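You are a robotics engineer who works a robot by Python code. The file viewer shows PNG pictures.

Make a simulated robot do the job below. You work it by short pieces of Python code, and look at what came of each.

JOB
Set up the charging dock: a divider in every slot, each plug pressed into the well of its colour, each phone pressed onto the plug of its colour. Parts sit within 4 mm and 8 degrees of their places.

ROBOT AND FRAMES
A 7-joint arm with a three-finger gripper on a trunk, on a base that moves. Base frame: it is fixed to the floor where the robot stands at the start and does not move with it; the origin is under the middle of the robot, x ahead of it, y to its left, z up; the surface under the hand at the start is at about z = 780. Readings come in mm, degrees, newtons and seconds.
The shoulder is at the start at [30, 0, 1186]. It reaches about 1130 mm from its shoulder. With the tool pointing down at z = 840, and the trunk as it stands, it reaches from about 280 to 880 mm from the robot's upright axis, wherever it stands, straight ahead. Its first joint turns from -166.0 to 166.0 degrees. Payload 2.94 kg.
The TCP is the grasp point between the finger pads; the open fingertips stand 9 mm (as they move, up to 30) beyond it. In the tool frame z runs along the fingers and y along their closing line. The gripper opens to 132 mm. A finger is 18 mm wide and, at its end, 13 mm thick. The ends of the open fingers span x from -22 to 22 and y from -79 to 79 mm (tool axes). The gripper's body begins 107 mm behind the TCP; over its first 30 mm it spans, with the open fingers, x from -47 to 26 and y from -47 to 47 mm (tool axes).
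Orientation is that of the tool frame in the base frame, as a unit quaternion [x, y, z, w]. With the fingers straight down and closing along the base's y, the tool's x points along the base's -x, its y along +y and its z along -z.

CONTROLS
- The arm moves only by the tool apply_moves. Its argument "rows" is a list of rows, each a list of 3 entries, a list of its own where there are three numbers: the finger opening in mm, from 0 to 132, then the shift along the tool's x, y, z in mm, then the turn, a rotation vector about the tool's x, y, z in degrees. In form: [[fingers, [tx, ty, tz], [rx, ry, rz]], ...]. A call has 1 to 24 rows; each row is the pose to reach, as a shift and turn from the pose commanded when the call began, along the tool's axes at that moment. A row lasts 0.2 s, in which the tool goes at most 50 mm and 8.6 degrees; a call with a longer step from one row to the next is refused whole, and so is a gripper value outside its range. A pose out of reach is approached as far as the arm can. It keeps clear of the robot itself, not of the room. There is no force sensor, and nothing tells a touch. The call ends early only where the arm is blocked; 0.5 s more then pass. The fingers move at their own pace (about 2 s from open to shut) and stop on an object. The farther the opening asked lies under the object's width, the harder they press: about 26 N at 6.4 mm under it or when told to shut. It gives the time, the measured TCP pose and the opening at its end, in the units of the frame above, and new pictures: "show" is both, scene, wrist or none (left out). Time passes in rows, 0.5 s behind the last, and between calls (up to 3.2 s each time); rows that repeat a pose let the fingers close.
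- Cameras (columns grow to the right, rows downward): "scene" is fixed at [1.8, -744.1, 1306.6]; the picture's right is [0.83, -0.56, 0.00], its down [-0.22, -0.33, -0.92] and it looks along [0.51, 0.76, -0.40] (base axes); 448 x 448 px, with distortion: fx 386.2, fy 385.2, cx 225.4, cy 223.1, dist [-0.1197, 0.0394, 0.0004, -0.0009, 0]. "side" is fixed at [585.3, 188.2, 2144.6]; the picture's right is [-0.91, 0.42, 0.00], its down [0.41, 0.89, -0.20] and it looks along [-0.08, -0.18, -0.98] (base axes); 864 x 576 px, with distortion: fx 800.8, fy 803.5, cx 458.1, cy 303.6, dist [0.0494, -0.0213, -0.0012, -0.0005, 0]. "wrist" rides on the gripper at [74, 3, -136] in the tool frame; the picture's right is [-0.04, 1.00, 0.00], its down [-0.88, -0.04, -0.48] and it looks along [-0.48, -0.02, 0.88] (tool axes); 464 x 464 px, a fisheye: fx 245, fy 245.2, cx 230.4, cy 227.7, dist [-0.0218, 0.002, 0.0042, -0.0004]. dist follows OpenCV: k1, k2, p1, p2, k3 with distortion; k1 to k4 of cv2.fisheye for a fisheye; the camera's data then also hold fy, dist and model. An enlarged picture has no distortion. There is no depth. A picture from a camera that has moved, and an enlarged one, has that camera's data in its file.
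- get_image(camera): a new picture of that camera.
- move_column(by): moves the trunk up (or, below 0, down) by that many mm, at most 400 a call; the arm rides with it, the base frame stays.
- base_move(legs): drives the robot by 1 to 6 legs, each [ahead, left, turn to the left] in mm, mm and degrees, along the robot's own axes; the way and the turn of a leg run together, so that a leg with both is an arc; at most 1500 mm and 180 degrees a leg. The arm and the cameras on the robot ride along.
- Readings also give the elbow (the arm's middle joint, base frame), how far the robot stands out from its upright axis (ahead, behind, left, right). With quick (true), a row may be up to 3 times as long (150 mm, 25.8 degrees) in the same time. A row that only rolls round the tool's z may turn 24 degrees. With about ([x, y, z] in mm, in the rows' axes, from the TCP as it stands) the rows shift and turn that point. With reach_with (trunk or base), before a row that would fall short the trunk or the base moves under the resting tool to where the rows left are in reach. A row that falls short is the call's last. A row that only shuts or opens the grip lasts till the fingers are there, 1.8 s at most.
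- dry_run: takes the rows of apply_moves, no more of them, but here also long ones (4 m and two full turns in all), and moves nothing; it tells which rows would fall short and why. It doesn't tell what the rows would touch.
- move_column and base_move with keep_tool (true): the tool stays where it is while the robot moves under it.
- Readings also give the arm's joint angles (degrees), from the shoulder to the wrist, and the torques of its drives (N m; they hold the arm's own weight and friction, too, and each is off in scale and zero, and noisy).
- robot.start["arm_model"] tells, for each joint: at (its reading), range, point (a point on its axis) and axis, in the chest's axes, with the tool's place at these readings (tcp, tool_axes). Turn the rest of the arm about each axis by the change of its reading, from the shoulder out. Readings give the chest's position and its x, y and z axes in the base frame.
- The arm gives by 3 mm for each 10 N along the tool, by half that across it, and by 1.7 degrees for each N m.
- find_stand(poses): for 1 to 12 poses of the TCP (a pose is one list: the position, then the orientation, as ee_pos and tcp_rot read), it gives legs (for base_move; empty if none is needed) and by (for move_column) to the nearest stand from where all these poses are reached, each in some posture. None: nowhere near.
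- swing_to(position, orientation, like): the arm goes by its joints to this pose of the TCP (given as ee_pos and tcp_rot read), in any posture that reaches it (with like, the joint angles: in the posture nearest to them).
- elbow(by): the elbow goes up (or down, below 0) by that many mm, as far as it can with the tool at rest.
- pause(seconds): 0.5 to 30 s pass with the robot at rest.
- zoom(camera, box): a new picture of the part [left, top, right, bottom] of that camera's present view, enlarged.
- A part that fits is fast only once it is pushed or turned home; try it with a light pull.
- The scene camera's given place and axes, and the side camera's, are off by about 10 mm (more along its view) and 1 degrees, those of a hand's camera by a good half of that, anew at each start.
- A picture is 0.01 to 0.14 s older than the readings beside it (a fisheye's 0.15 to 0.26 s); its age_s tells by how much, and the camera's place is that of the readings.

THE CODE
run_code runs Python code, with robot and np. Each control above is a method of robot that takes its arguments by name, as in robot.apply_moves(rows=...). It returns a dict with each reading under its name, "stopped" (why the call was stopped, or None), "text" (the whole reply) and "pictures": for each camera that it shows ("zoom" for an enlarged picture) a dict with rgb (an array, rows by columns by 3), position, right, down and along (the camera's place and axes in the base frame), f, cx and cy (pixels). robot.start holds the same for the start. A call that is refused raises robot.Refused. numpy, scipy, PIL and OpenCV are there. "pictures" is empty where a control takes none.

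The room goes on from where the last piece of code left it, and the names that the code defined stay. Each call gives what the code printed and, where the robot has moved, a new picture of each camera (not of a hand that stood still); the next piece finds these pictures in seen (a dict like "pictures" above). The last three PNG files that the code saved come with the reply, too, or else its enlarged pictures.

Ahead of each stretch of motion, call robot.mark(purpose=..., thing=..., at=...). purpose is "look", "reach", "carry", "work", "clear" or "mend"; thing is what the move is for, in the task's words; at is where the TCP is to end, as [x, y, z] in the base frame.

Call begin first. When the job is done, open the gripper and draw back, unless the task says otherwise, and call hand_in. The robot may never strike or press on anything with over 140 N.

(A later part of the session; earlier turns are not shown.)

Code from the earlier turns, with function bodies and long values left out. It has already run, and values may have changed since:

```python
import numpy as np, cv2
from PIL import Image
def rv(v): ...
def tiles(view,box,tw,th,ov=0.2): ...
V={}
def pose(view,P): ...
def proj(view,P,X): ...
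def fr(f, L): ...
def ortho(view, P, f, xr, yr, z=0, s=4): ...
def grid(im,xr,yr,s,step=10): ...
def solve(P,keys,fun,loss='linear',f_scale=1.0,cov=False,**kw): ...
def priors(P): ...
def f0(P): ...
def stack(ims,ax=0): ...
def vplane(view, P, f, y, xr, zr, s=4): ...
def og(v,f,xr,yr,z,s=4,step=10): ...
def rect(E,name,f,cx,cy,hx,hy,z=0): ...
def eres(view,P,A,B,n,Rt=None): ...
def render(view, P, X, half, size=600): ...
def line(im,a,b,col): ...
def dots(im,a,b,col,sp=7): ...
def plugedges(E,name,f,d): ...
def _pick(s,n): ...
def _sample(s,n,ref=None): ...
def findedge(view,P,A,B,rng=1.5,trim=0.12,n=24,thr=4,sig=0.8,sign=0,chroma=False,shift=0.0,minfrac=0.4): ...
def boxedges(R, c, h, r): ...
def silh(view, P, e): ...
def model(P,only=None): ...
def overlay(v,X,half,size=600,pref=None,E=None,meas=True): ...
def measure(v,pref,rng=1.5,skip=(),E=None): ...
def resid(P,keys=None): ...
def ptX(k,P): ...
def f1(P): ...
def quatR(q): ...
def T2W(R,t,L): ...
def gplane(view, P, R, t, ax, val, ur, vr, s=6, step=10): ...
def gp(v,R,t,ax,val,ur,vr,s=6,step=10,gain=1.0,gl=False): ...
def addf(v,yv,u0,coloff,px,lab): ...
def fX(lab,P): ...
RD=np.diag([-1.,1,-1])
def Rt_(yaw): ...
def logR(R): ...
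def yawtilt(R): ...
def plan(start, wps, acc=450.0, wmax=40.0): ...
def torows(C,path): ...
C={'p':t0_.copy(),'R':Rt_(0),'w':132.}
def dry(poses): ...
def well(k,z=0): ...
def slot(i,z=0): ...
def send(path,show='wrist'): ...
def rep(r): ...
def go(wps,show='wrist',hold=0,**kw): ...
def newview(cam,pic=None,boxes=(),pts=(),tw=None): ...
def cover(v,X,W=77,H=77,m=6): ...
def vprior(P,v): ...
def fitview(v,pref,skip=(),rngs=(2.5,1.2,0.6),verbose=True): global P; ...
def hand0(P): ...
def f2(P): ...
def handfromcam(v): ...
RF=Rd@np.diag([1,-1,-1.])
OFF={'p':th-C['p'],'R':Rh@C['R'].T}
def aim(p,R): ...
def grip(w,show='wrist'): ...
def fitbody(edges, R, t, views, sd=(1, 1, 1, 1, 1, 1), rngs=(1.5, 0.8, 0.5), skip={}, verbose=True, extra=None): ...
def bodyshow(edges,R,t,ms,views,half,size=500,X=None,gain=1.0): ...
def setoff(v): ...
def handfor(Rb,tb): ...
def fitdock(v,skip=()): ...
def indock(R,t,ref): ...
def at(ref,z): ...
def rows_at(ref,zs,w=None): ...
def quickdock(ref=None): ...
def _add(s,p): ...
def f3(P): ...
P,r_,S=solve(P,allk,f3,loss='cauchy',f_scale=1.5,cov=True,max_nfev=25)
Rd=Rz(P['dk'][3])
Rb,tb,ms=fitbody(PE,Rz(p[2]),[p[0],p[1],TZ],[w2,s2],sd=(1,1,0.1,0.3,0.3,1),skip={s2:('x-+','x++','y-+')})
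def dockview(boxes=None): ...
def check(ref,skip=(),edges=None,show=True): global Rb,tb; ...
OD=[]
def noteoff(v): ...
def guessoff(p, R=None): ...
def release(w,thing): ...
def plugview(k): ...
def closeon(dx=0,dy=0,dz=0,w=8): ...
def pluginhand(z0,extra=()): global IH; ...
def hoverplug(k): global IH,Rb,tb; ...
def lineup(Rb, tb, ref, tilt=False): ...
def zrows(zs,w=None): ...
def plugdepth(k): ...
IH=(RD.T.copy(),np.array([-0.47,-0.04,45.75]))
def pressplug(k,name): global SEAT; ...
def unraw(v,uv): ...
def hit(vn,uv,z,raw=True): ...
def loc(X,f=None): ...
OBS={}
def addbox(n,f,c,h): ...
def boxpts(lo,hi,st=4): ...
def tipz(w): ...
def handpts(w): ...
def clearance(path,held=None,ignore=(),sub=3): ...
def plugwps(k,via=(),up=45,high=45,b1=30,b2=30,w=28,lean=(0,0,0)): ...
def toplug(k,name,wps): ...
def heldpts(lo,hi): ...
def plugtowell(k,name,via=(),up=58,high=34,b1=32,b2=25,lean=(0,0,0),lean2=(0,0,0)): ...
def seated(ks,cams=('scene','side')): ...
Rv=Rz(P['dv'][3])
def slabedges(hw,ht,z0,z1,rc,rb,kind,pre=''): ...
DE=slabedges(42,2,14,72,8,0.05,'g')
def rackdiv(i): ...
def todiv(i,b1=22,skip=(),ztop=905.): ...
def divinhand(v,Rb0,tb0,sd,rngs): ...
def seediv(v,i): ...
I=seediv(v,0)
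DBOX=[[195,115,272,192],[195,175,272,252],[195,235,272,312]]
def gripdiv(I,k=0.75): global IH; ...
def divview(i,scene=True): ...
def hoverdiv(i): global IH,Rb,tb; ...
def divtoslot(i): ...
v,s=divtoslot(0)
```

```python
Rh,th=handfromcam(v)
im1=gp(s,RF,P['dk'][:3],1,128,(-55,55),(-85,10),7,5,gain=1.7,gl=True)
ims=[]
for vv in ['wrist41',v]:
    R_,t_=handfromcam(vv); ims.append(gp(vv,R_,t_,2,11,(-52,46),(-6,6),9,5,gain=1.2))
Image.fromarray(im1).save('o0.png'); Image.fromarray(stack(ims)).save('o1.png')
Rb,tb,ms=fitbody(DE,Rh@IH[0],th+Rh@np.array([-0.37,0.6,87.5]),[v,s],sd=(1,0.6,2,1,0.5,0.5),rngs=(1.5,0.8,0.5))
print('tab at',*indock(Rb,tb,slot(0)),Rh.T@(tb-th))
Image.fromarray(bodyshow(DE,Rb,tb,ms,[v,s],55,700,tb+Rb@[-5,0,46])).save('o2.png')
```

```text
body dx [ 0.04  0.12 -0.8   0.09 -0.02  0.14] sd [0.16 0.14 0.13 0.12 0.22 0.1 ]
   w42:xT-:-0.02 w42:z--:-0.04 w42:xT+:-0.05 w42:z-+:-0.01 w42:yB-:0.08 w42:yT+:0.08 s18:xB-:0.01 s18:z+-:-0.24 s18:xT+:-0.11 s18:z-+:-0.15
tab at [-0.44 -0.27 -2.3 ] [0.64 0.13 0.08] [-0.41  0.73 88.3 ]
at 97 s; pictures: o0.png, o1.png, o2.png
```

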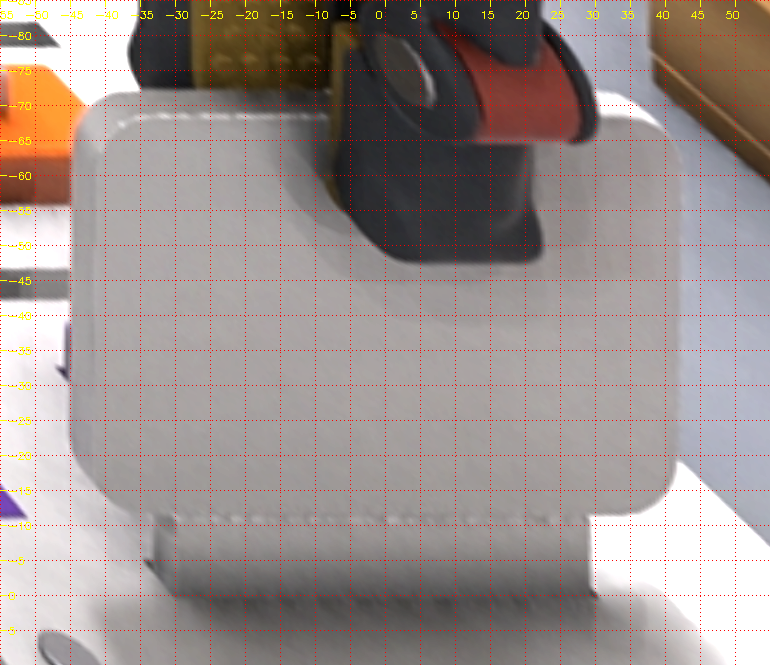

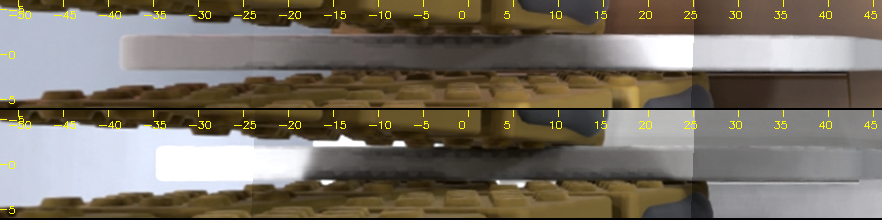

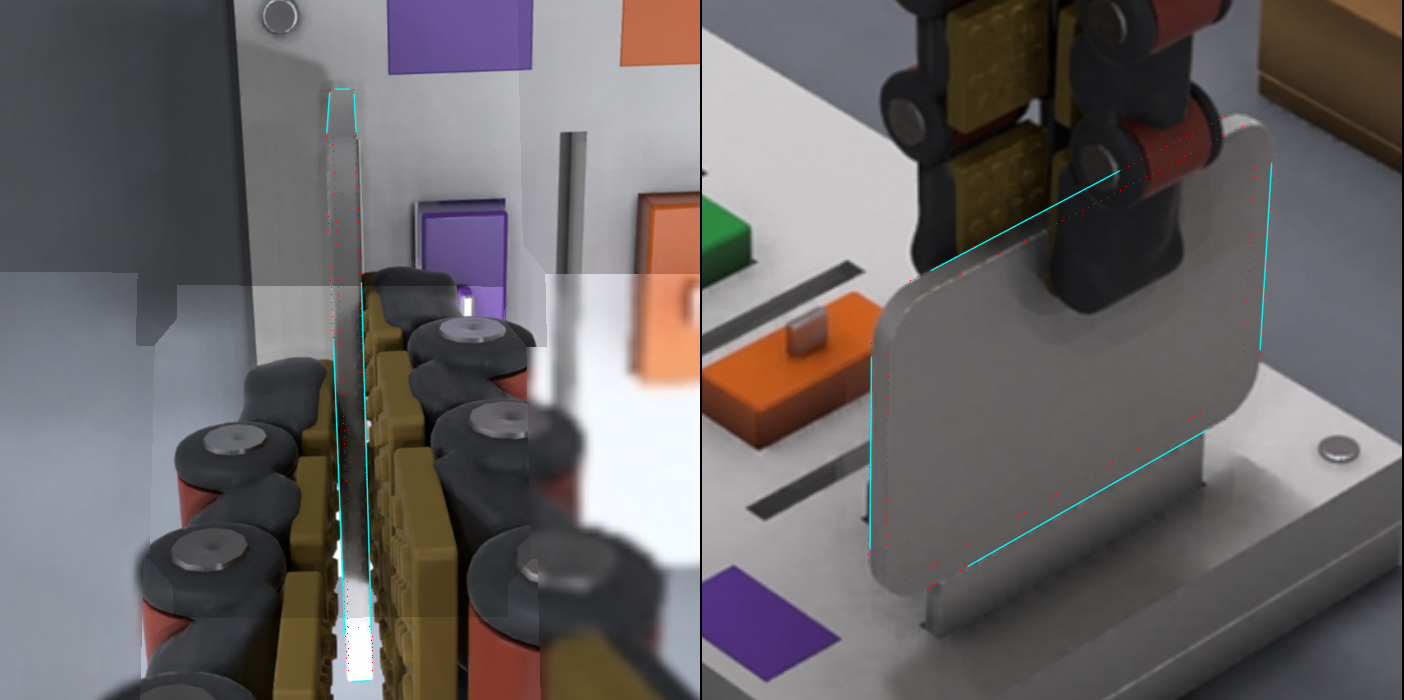

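```python
IH=(Rh.T@Rb,Rh.T@(tb-th))
SEAT=lineup(Rb,tb,slot(0),tilt=True)
robot.mark(purpose='work',thing='divider',at=[float(x) for x in SEAT[0]+OFF['p']-[0,0,14]])
r=send(zrows([-3.5,-6.5,-10,-13.5,-16.5,-18.5,-18.5]),None); rep(r)
def divdepth(i,slip=0):
    global IH,Rb,tb
    v=divview(i); Rh,th=handfromcam(v)
    s=newview('scene',None,pts=[[slot(i,0)+Rd@[-42,0,0],slot(i,75)+Rd@[-42,0,0],slot(i,75)+Rd@[42,0,0]]])
    print('by the hand',*indock(Rh@IH[0],th+Rh@IH[1],slot(i)),'cmd z',(C['p']-SEAT[0])[2])
    Rb,tb,ms=fitbody(DE,Rh@IH[0],th+Rh@IH[1]+[0,0,slip],[v,s],sd=(0.6,0.6,2,1,0.4,0.5),rngs=(1.5,0.8,0.5),skip={s:('xB',)})
    d=indock(Rb,tb,slot(i)); print('tab at',*d,'in hand',Rh.T@(tb-th))
    Image.fromarray(bodyshow(DE,Rb,tb,ms,[v,s],55,600,tb+Rb@[-5,0,46])).save('o0.png'); return d[0]
d=divdepth(0)
```

```text
t 98.7 pos [388.7, -222.4, 876.2] d [-1.05 -1.68  5.36] ypr [ 7.91 -0.82 -0.17] cmd [ 7.99 -0.84 -0.27] w 3.8 q [31.7, 8.2, 42.9, 108.1, -1.2, 20.2, -38.4] tq [-0.41, -14.07, -22.88, -7.86, 0.03, -0.75, 0.23] chest [1.5, 0.8, 1188.3]
wrist43 edges 40 kept 40 med 0.038 off [ 0.04 -0.89  0.49 -0.22 -0.03 -0.04] sd [0.49 0.2  0.13 0.06 0.14 0.02]
by the hand [  0.53  -0.02 -13.7 ] [-0.05 -0.03 -0.3 ] cmd z -18.5
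body dx [ 0.02 -0.12 -0.1  -0.09  0.05 -0.02] sd [0.16 0.21 0.15 0.17 0.27 0.11]
   w43:xT-:0.01 w43:z--:-0.08 w43:xT+:-0.02 w43:z-+:-0.09 w43:yB-:0.06 w43:yT+:0.06 s19:z+-:-0.30 s19:xT+:-0.07 s19:z-+:-0.15
tab at [  0.55  -0.14 -13.79] [-0.14  0.02 -0.32] in hand [-0.43  0.61 88.39]
at 99 s; pictures: scene, wrist, side, o0.png
```

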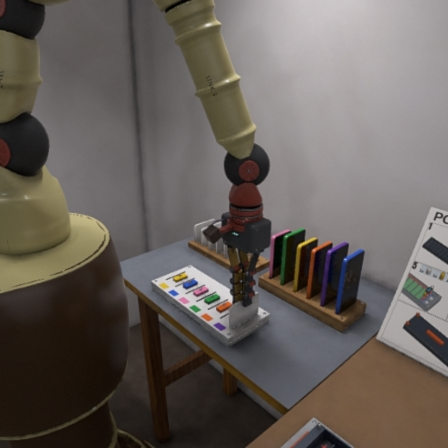

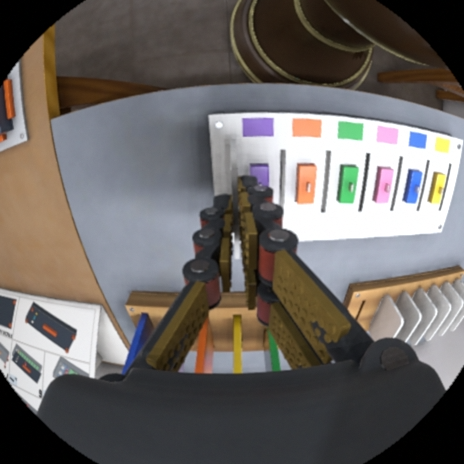

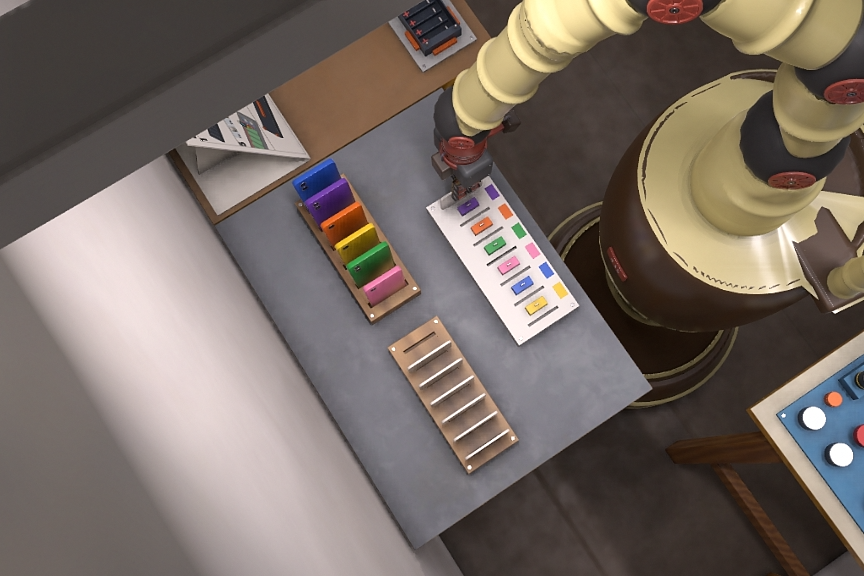

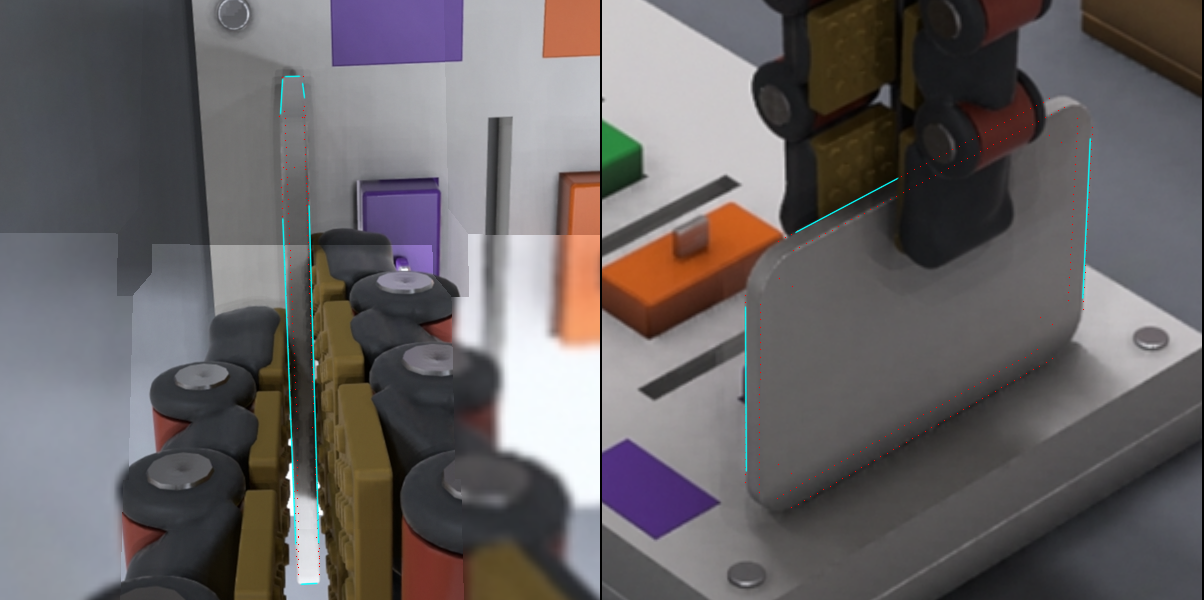

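```python
DE=slabedges(42,2,14,72,8,0.35,'g')
r=send(zrows([-15,-12,-11.3]),None); rep(r)
d=divdepth(0)
```

```text
t 99.5 pos [388.3, -222.7, 877.5] d [-1.45 -1.98 -0.54] ypr [ 7.91 -0.82 -0.17] cmd [ 7.99 -0.84 -0.27] w 3.8 q [31.7, 7.8, 42.8, 108.4, -1.1, 20.4, -38.5] tq [0.27, -18.59, -28.55, -8.94, 0.15, -0.4, 0.09] chest [4.2, -0.8, 1186.7]
wrist44 edges 40 kept 40 med 0.055 off [ 0.49 -0.37 -1.35 -0.09  0.01  0.09] sd [0.5  0.2  0.14 0.06 0.14 0.02]
by the hand [  0.53   0.01 -13.01] [-0.02  0.03 -0.28] cmd z -11.299999999999955
body dx [-0.03 -0.21  0.2  -0.2  -0.07 -0.02] sd [0.16 0.18 0.19 0.16 0.25 0.1 ]
   w44:xT-:-0.03 w44:z--:-0.07 w44:xT+:-0.05 w44:z-+:-0.15 w44:yB-:0.01 w44:yT+:0.00 s20:z+-:-0.13 s20:z-+:-0.09
tab at [  0.5   -0.2  -12.82] [-0.21 -0.05 -0.31] in hand [-0.38  0.51 88.1 ]
at 99 s; pictures: scene, wrist, side, o0.png
```

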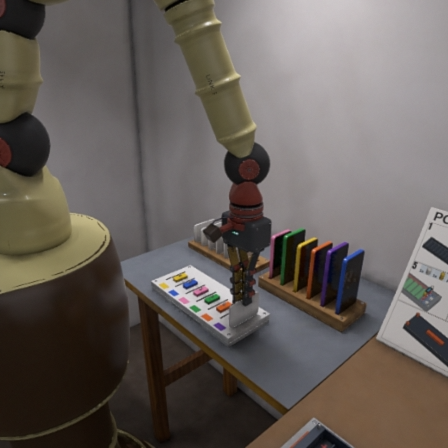

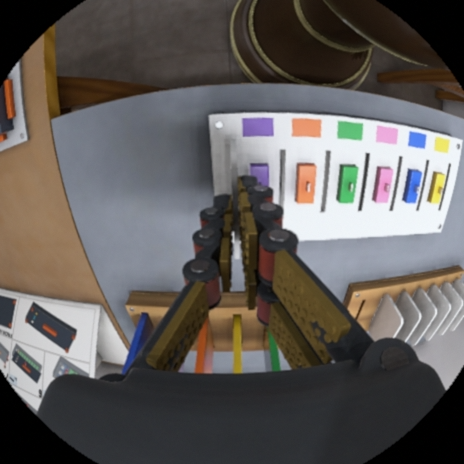

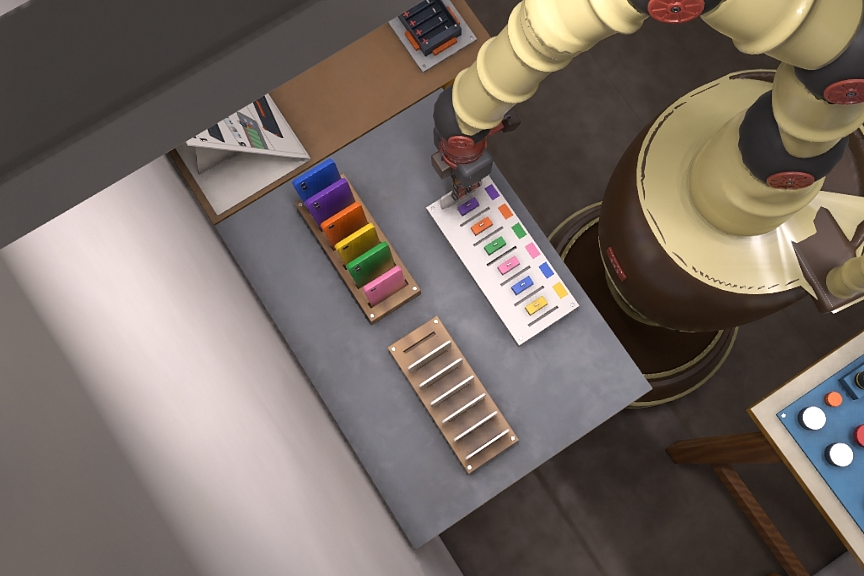

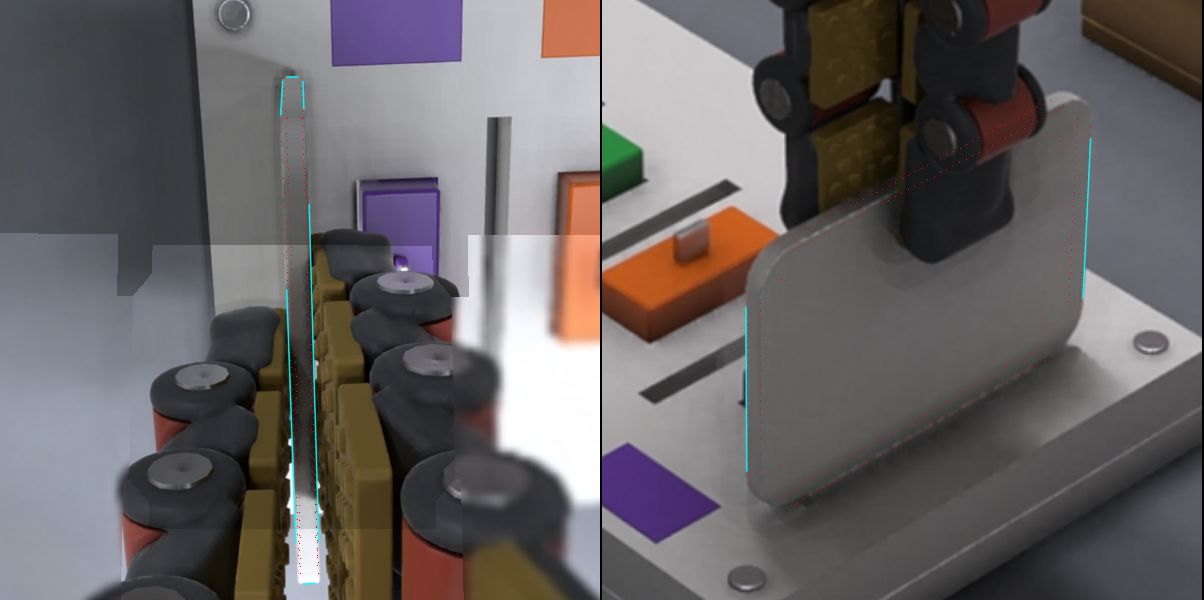

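```python
r=send(zrows([-14.5,-17.5,-17]),None)
def placed(i): addbox(f'set_{i}',P['dk'],[0,(i-3)*42,29],[42,2.2,29])
release(16,'divider'); placed(0)
v=todiv(1,b1=16,ztop=908)
I=seediv(v,1)
s=newview('scene',None,pts=[[slot(0,0)+Rd@[-42,0,0],slot(0,60)+Rd@[-42,0,0],slot(0,60)+Rd@[42,0,0]]])
Image.fromarray(gp(s,RF,P['dk'][:3],1,128,(-55,55),(-70,10),7,5,gain=1.2,gl=True)).save('o1.png')
```

```text
[('set_0', (4.0, 1)), ('div_2', (4.1, 11)), ('div_1', (5.7, 9)), ('phone_pk', (35.7, 5)), ('plug_pu', (36.3, 0)), ('div_3', (36.9, 11)), ('dvrack', (39.9, 11))]
12 rows t 104.9 pos [555.6, 12.2, 865.9] d [-1.47 -0.45  0.69] ypr [ 8.38 -0.03 -0.34] cmd [ 8.37 -0.01 -0.12] w 16.2 q [-1.1, 19.7, 38.4, 93.6, 0.2, 27.9, -7.4] tq [0.16, -22.98, -31.29, -9.75, 0.1, -0.07, 0.05] chest [5.3, 1.4, 1188.8]
body dx [ 0.43 -0.09 -0.48 -0.02 -0.02 -0.11] sd [0.14 0.16 0.21 0.13 0.25 0.09]
   w45:xT-:0.03 w45:z--:-0.02 w45:xT+:0.02 w45:z-+:-0.01 w45:yB-:-0.00 w45:yT+:-0.01
in hand [-0.43 -0.09 82.48] [ 0.02 -0.02  0.11] at tips [-0.41 -0.08 28.48]
offset (array([-2.35, -0.38,  1.68]), array([0.  , 0.14, 0.08]))
at 105 s; pictures: scene, wrist, side, o0.png, o1.png
```

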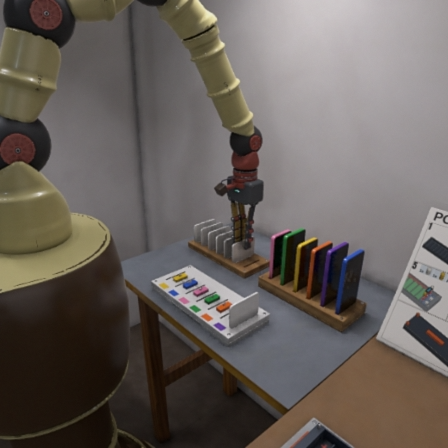

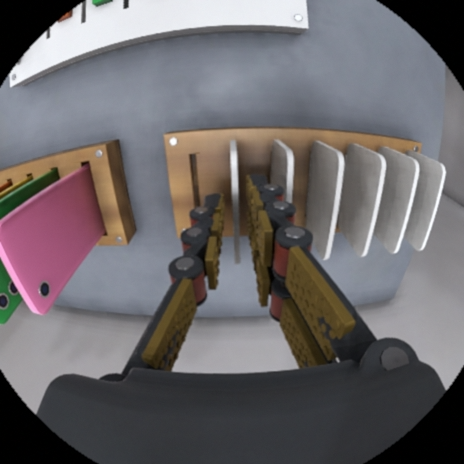

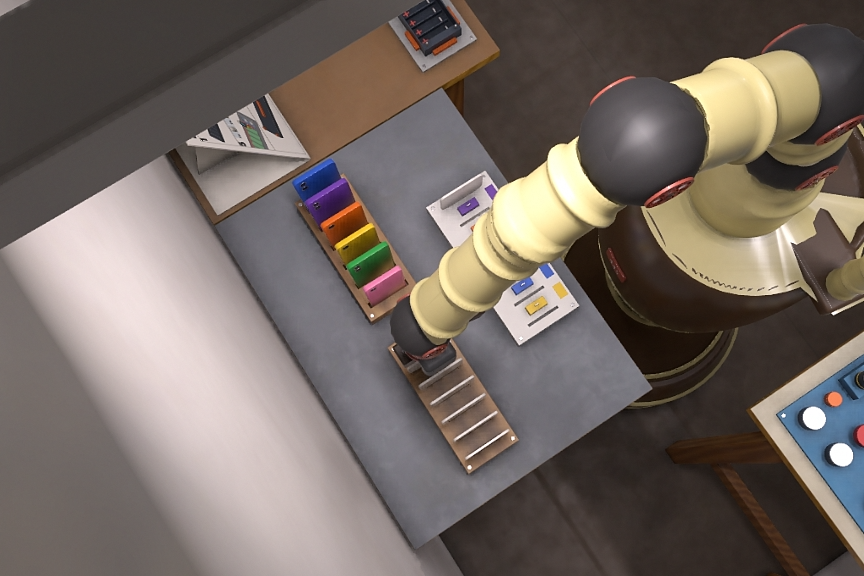

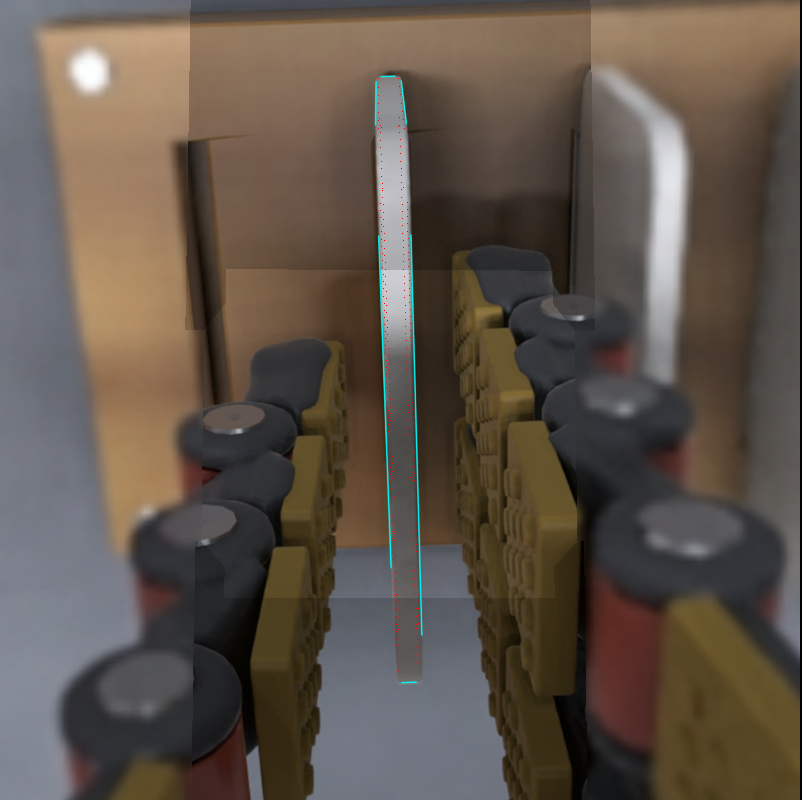

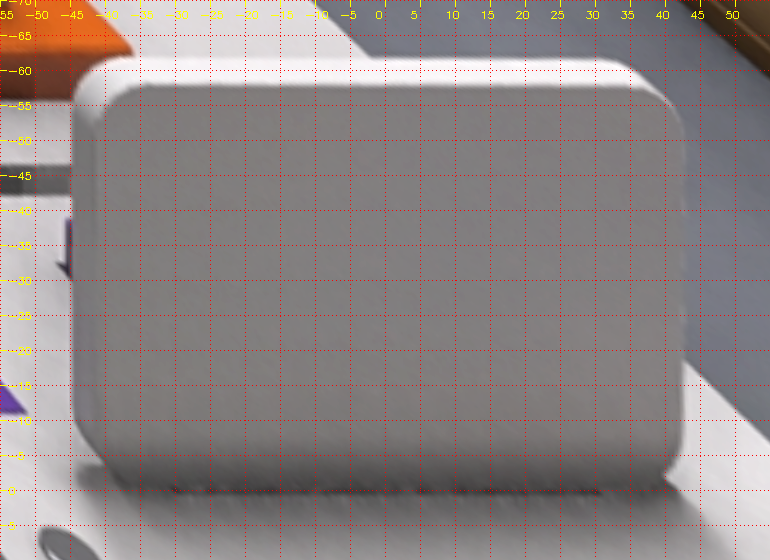

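```python
def hoverdiv(i):
    global IH,Rb,tb
    v=divview(i); Rh,th=noteoff(v); setoff(v)
    s=newview('scene',None,pts=[[slot(i,0)+Rd@[-42,0,0],slot(i,85)+Rd@[-42,0,0],slot(i,85)+Rd@[42,0,0]]])
    # slide along the fingers first: try starts and keep the one that explains the far corner
    best=None
    for dz in [0,2,4,6,8]:
        R_,t_,ms=fitbody(DE,Rh@IH[0],th+Rh@(IH[1]+[0,0,dz]),[v],sd=(0.4,0.6,1.5,1,0.25,0.5),rngs=(1.0,0.5),verbose=False)
        g=[m['g'] for m in ms if m['k']=='yT+']; sc=(g[0] if g else 0)
        if best is None or sc>best[0]*1.1: best=(sc,R_,t_,dz)
    Rb,tb,ms=fitbody(DE,best[1],best[2],[v,s],sd=(0.6,0.6,1,1,0.3,0.5),rngs=(0.9,0.5),skip={s:('xB',) if i else ()})
    old=IH[1].copy(); IH=(Rh.T@Rb,Rh.T@(tb-th)); print('slip',IH[1]-old,'tilt in hand',logR(IH[0]@RD),'tab at',*indock(Rb,tb,slot(i)))
    TB={k:e+(0,'g') for k,e in boxedges(np.eye(3),np.array([0,0,7.]),[30,2,7],0).items()}
    Image.fromarray(stack([bodyshow(DE,Rb,tb,ms,[v],55,600,tb+Rb@[-5,0,60]),bodyshow({**DE,**TB},Rb,tb,ms,[s],55,600,tb+Rb@[-5,0,36],gain=1.3)],1)).save('o0.png')
    return v,s
def divtoslot(i,h=9.,v0=35):
    R=Rt_(P['dk'][3]); tgt=slot(i,h)-R@IH[1]; guessoff(tgt,R); a=aim(tgt,R)
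    wps=[dict(p=C['p']+[0,0,14],v=v0,b=2),dict(p=C['p']+[0,0,60],b=33),dict(p=a['p']+[0,0,42-h],R=a['R'],b=22),dict(p=a['p']+[0,0,8],v=150,b=3),dict(**a,v=24)]
    cl=clearance(plan((C['p'],C['R'],C['w']),wps),held=(np.vstack([heldpts([-42,-2,14],[42,2,72]),heldpts([-30,-2,0],[30,2,14])]),4),ignore=(f'div_{i}','dvrack','table')); print(cl); assert cl[0][1][0]>2.5
    robot.mark(purpose='carry',thing='divider',at=[float(x) for x in tgt-[0,0,14+h]])
    go(wps,show=None,hold=2); OBS.pop(f'div_{i}')
    return hoverdiv(i)
v=gripdiv(I)
v,s=divtoslot(1)
```

```text
t 105.8 pos [556.1, 12.2, 866.2] d [-0.97 -0.45  0.99] ypr [ 8.38 -0.02 -0.23] cmd [ 8.37 -0.01 -0.12] w 4.0 q [-1.1, 19.8, 38.3, 93.5, 0.1, 28.0, -7.3] tq [0.41, -23.23, -30.63, -10.28, 0.07, -0.06, 0.02] chest [5.3, 1.4, 1188.8]
body dx [-0.    0.55 -0.49  0.59 -0.    0.01] sd [0.14 0.19 0.21 0.15 0.25 0.13]
   w46:xT-:-0.07 w46:z--:-0.03 w46:xT+:-0.03 w46:z-+:0.01 w46:yB-:-0.00 w46:yT+:-0.00
in hand [-0.43  0.55 82.27] [-0.58 -0.02  0.1 ] at tips [-0.4   0.01 28.27]
[('dock', (8.9, 12)), ('plug_pu', (10.7, 12)), ('plug_or', (11.2, 12)), ('div_2', (11.7, 0)), ('set_0', (24.3, 12)), ('plug_gr', (35.5, 7)), ('div_3', (44.2, 0))]
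15 rows t 109.5 pos [382.2, -181.7, 893.6] d [-1.33 -1.44  1.33] ypr [ 8.26 -0.02 -0.23] cmd [ 8.13 -0.19 -0.17] w 4.0 q [27.6, 3.6, 43.4, 112.0, 0.3, 20.8, -36.2] tq [0.12, -17.01, -26.58, -8.16, 0.12, -0.05, 0.04] chest [4.4, -0.5, 1187.8]
wrist47 edges 40 kept 40 med 0.031 off [ 0.53 -1.42 -0.2  -0.2   0.02  0.14] sd [0.36 0.17 0.12 0.04 0.09 0.01]
offset at [ 383.53 -180.26  892.27] [-2.18 -2.9   2.1 ] [0.25 0.21 0.3 ]
body dx [-0.36  0.34  0.9   0.25 -0.53  0.04] sd [0.23 0.22 0.21 0.19 0.41 0.11]
   w47:xT-:-0.02 w47:z--:0.02 w47:xT+:-0.01 w47:z-+:-0.29 w47:yB-:-0.48 w47:yT+:0.02 s22:z+-:-0.16 s22:xT+:-0.30 s22:z-+:0.14
slip [ 0.33  0.39 -1.47] tilt in hand [-0.78 -0.56 -0.05] tab at [-0.33 -1.09 10.43] [ 0.87 -0.56  0.14]
at 110 s; pictures: scene, wrist, side, o0.png
```

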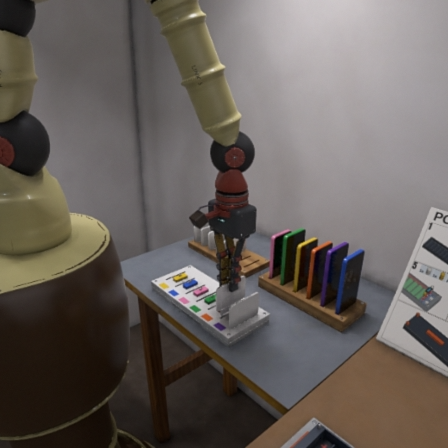

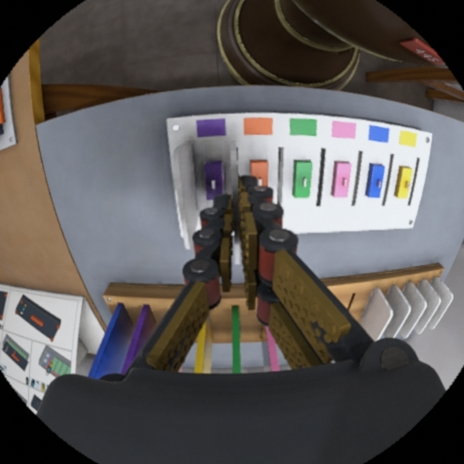

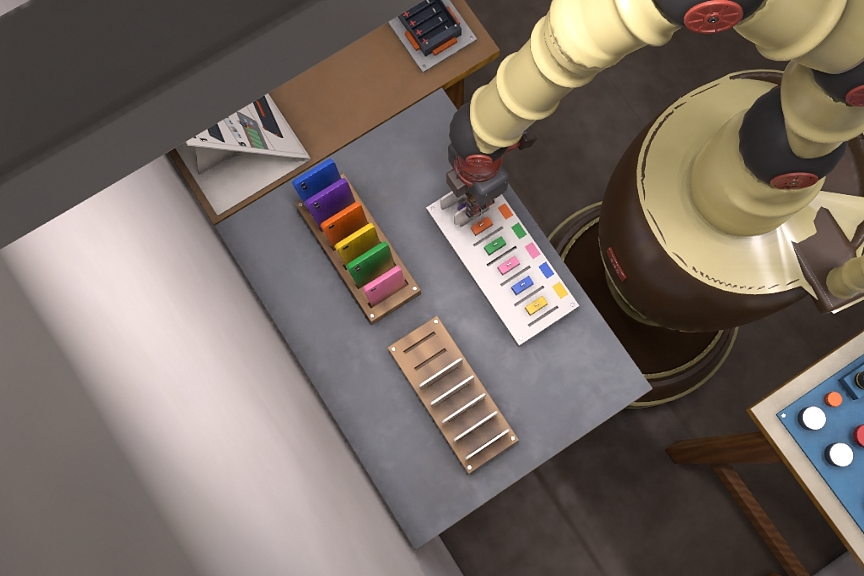

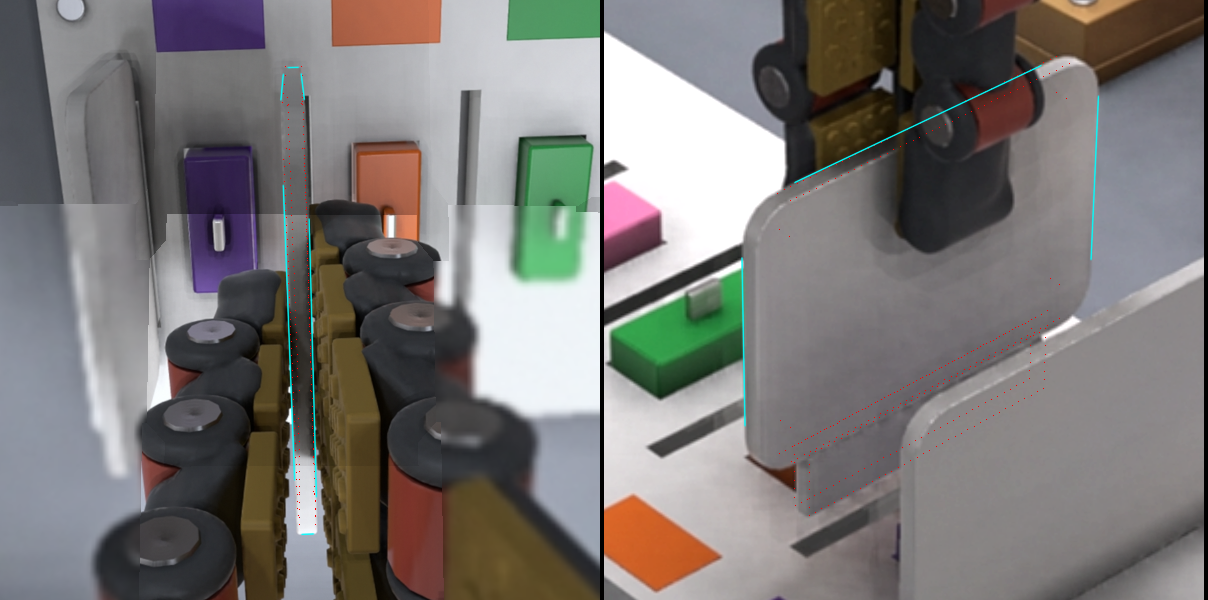

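```python
IHg=(rv([-0.58,-0.02,0.1])@RD.T,np.array([-0.43,0.55,82.27]))
def hv(vv,X,half,size=330,gain=1.0):
    R_,t_=handfromcam(vv); im,pw,pn,inv=render(V[vv],P,T2W(R_,t_,X),half,size); im=im.astype(float); lo,hi=np.percentile(im,[2,98])
    im=np.clip((im-lo)/(hi-lo)*255,0,255).astype(np.uint8); im[size//2,::5]=(255,0,0); im[::5,size//2]=(255,0,0); return im
Xs=[IHg[1]+IHg[0]@np.array(x) for x in [[-41.9,0,21],[-42,0,60],[39.5,0,69.8]]]
Image.fromarray(stack([stack([hv(vv,X,6) for X in Xs],1) for vv in ['wrist46',v]])).save('o0.png')
Rh,th=handfromcam(v); R_,t_=Rh@IHg[0],th+Rh@IHg[1]; print(indock(R_,t_,slot(1)))
Image.fromarray(gp(s,R_@np.diag([1,-1,-1.]),t_,1,2,(-55,55),(-80,14),9,2,gain=1.5,gl=False)).save('o1.png')
```

```text
(array([ 0.  , -1.47,  8.96]), array([ 0.67, -0.02, -0.02]))
at 110 s; pictures: o0.png, o1.png
```

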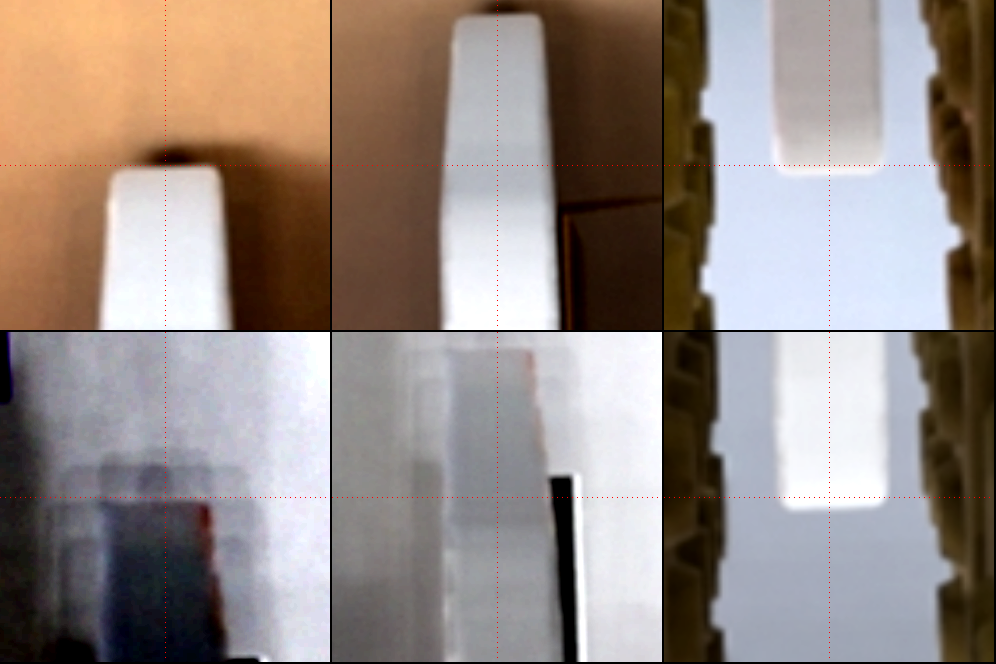

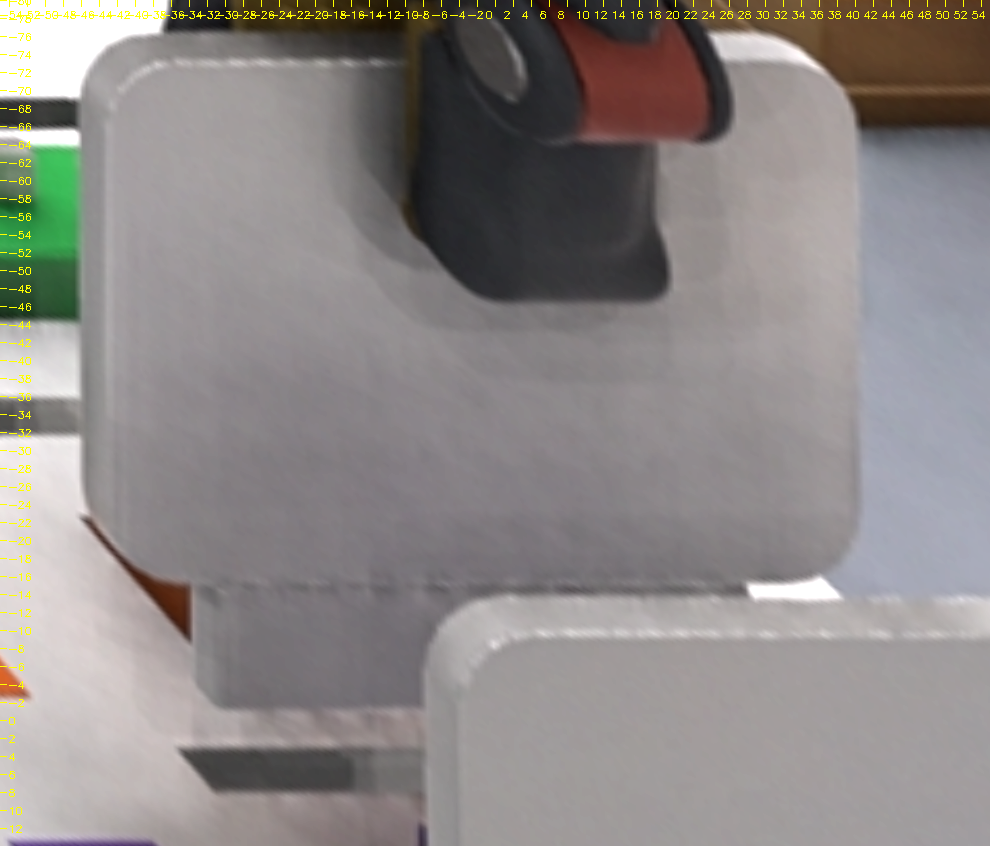

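```python
OD.pop(); IH=(rv([-0.15,-0.02,0.1])@RD.T,np.array([-0.43,0.13,82.3]))
p0=C['p'].copy()
r=send([(p0+Rd@[0,0.7*min(1,k/3),-dz],C['R'].copy(),0) for k,dz in zip(range(1,7),[1.5,3.3,4.8,5.6,5.8,5.8])],None); rep(r)
TBE={'tab'+k:e+(0.2,'g') for k,e in boxedges(np.eye(3),np.array([0,0,7.]),[30,2,7],0.2).items() if k in('z-+','x--','y--')}
def hoverdiv(i,note=True):
    global IH,Rb,tb
    v=divview(i); Rh,th=noteoff(v) if note else handfromcam(v); setoff(v)
    s=newview('scene',None,pts=[[slot(i,0)+Rd@[-42,0,0],slot(i,80)+Rd@[-42,0,0],slot(i,80)+Rd@[42,0,0]]])
    best=None
    for dz in [0,1.7,3.4,5.1,6.8]:
        R_,t_,ms=fitbody(DE,Rh@IH[0],th+Rh@(IH[1]+[0,0,dz]),[v],sd=(0.1,0.6,1.5,1,0.05,0.5),rngs=(0.8,0.4),verbose=False,skip={v:('yB',)})
        g=[m['g'] for m in ms if m['k']=='yT+']; sc=(g[0] if g else 0)
        if best is None or sc>best[0]*1.1: best=(sc,R_,t_,dz,ms)
    Rb,tb,ms=best[1],best[2],best[4]
    old=IH[1].copy(); IH=(Rh.T@Rb,Rh.T@(tb-th)); print('slip',IH[1]-old,'tilt in hand',logR(IH[0]@RD),'tab at',*indock(Rb,tb,slot(i)),[m['k'] for m in ms])
    R2,t2,ms2=fitbody({**DE,**TBE},Rb,tb,[s],sd=(0.5,0.5,0.15,0.05,0.05,0.05),rngs=(1.3,0.6),skip={s:('xB','y')},verbose=True); print('scene says',indock(R2,t2,slot(i))[0])
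    Image.fromarray(stack([bodyshow(DE,Rb,tb,ms,[v],55,600,tb+Rb@[-5,0,60]),bodyshow({**DE,**TBE},Rb,tb,ms2,[s],55,600,tb+Rb@[-5,0,36],gain=1.3)],1)).save('o0.png')
    Xs=[IH[1]+IH[0]@np.array(x) for x in [[-41.9,0,21],[-42,0,60],[39.5,0,69.8]]]
    Image.fromarray(stack([hv(v,X,6,260) for X in Xs],1)).save('o1.png')
    return v,s
v,s=hoverdiv(1)
```

```text
t 110.9 pos [382.2, -182.0, 888.3] d [-1.23 -2.43  1.83] ypr [ 8.38 -0.02 -0.23] cmd [ 8.13 -0.19 -0.17] w 4.0 q [27.5, 4.1, 43.8, 111.8, 0.5, 20.1, -36.2] tq [0.26, -16.58, -26.52, -8.23, 0.0, -0.1, 0.1] chest [4.4, -0.5, 1187.8]
wrist48 edges 41 kept 40 med 0.028 off [ 0.28 -0.55  1.42 -0.05  0.05  0.03] sd [0.3  0.16 0.11 0.04 0.08 0.01]
offset at [ 383.43 -179.57  886.47] [-2.45 -1.15  2.78] [0.24 0.18 0.29]
slip [ 0.01 -0.31 -0.63] tilt in hand [ 0.08 -0.02 -0.02] tab at [0.03 0.26 4.43] [-0.01 -0.06  0.09] ['xT-', 'z--', 'xT+', 'z-+', 'yT+']
body dx [-0.41 -0.24 -0.08 -0.01 -0.01  0.01] sd [0.24 0.21 0.17 0.05 0.05 0.05]
   s23:z+-:-0.23 s23:xT+:-0.04 s23:z-+:0.01 s23:tabx--:0.02 s23:tabz-+:-0.48
scene says [-0.38  0.02  4.35]
at 111 s; pictures: scene, wrist, side, o0.png, o1.png
```

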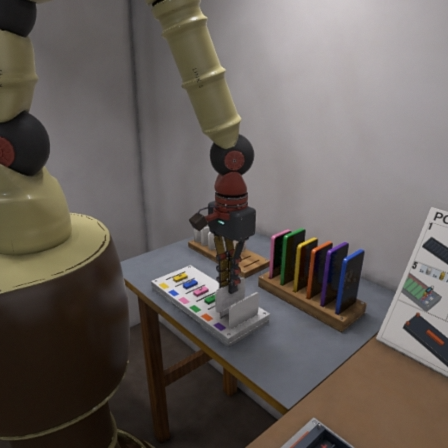

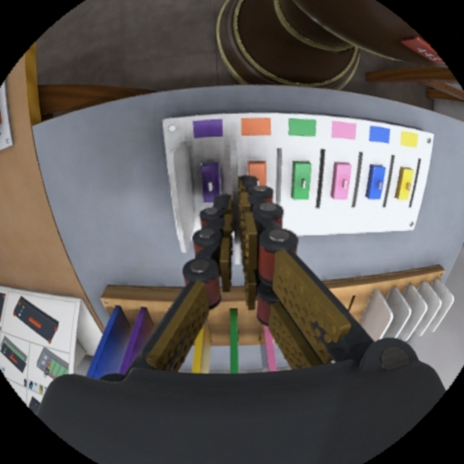

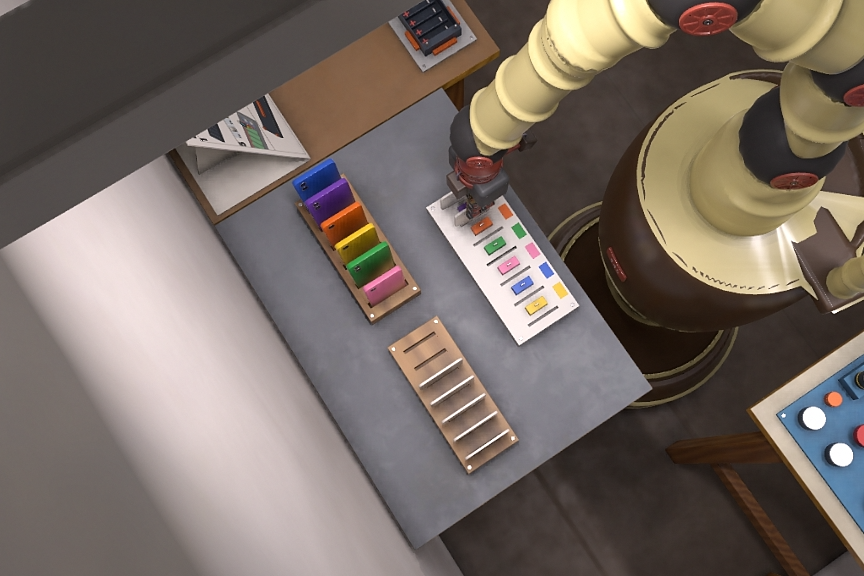

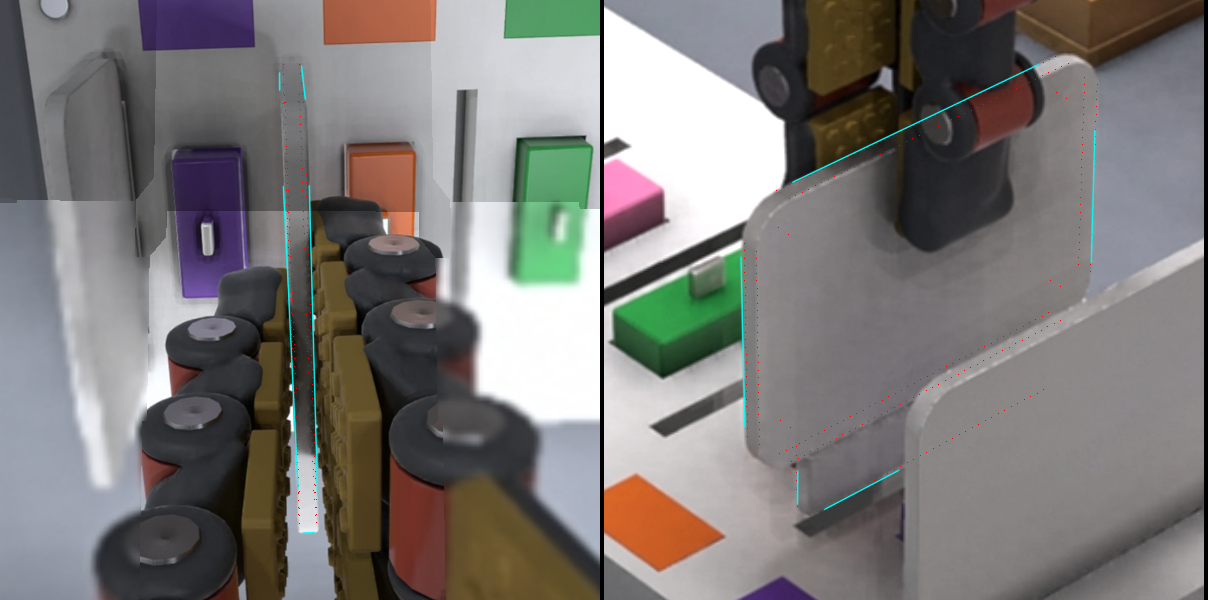

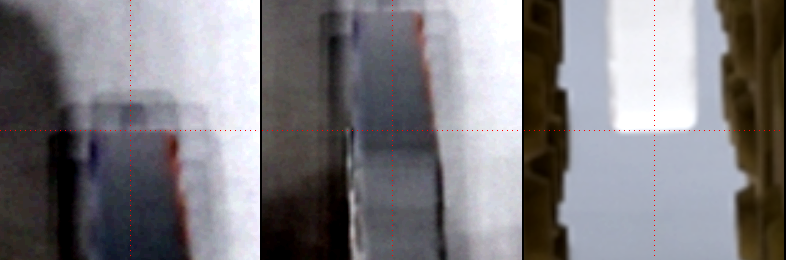

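```python
def divhand(i):
    v=divview(i); Rh,th=handfromcam(v); R_,t_=Rh@IH[0],th+Rh@IH[1]; d=indock(R_,t_,slot(i)); print('by the hand',*d,'cmd z',(C['p']-SEAT[0])[2])
    Xs=[IH[1]+IH[0]@np.array(x) for x in [[-41.9,0,21],[-42,0,60],[39.5,0,69.8]]]
    Image.fromarray(stack([hv(v,X,6,260) for X in Xs],1)).save('o1.png')
    R2,t2,ms=fitbody(DE,R_,t_,[v],sd=(0.1,0.6,1.5,1,0.05,0.5),rngs=(1.2,0.4),verbose=False,skip={v:('yB',)})
    d2=indock(R2,t2,slot(i)); print('seen',*d2,[m['k'] for m in ms]); return d2[0]
def seatdiv(i,adj=(0,0,0)):
    global SEAT
    SEAT=lineup(Rb,tb,slot(i)+Rd@np.array(adj,float)); z0=indock(Rb,tb,slot(i))[0][2]
    robot.mark(purpose='carry',thing='divider',at=[float(x) for x in SEAT[0]+OFF['p']-[0,0,14]])
    r=send(zrows([z0-0.6,z0*0.55,0.6,-1.2,-3.2,-4.5]),None); d=divhand(i)
    if d[2]>-1.8: print('NOT IN'); return False
    r=send(zrows([-8,-12,-15.5,-17.5,-17.5]),None); rep(r); d=divhand(i)
    return d[2]<-13.0
ok=seatdiv(1,(0.1,0.1,0)); print(ok)
```

```text
wrist49 edges 40 kept 40 med 0.032 off [-0.33 -0.64  0.13 -0.15  0.1   0.51] sd [0.47 0.19 0.11 0.05 0.13 0.01]
by the hand [ 0.42  0.62 -5.55] [-0.    0.09  0.09] cmd z -4.5
seen [ 0.42  0.8  -5.56] [0.09 0.09 0.08] ['xT-', 'z--', 'xT+', 'z-+', 'yT+']
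t 113.7 pos [382.7, -181.1, 870.2] d [-0.82 -1.38  5.66] ypr [7.91 0.   0.  ] cmd [ 8.04 -0.19 -0.17] w 4.0 q [27.4, 6.2, 44.9, 110.4, 0.3, 18.3, -35.5] tq [0.06, -13.59, -22.5, -7.13, -0.02, -0.59, 0.11] chest [3.7, 0.3, 1189.0]
wrist50 edges 40 kept 39 med 0.032 off [ 0.27 -0.09 -0.22  0.   -0.02 -0.14] sd [0.45 0.18 0.11 0.05 0.13 0.01]
by the hand [  0.14   0.11 -13.73] [ 0.05  0.03 -0.43] cmd z -17.5
seen [  0.14   0.09 -13.72] [ 0.01  0.03 -0.49] ['xT-', 'z--', 'xT+', 'z-+', 'yT+']
True
at 114 s; pictures: scene, wrist, side, o1.png
```

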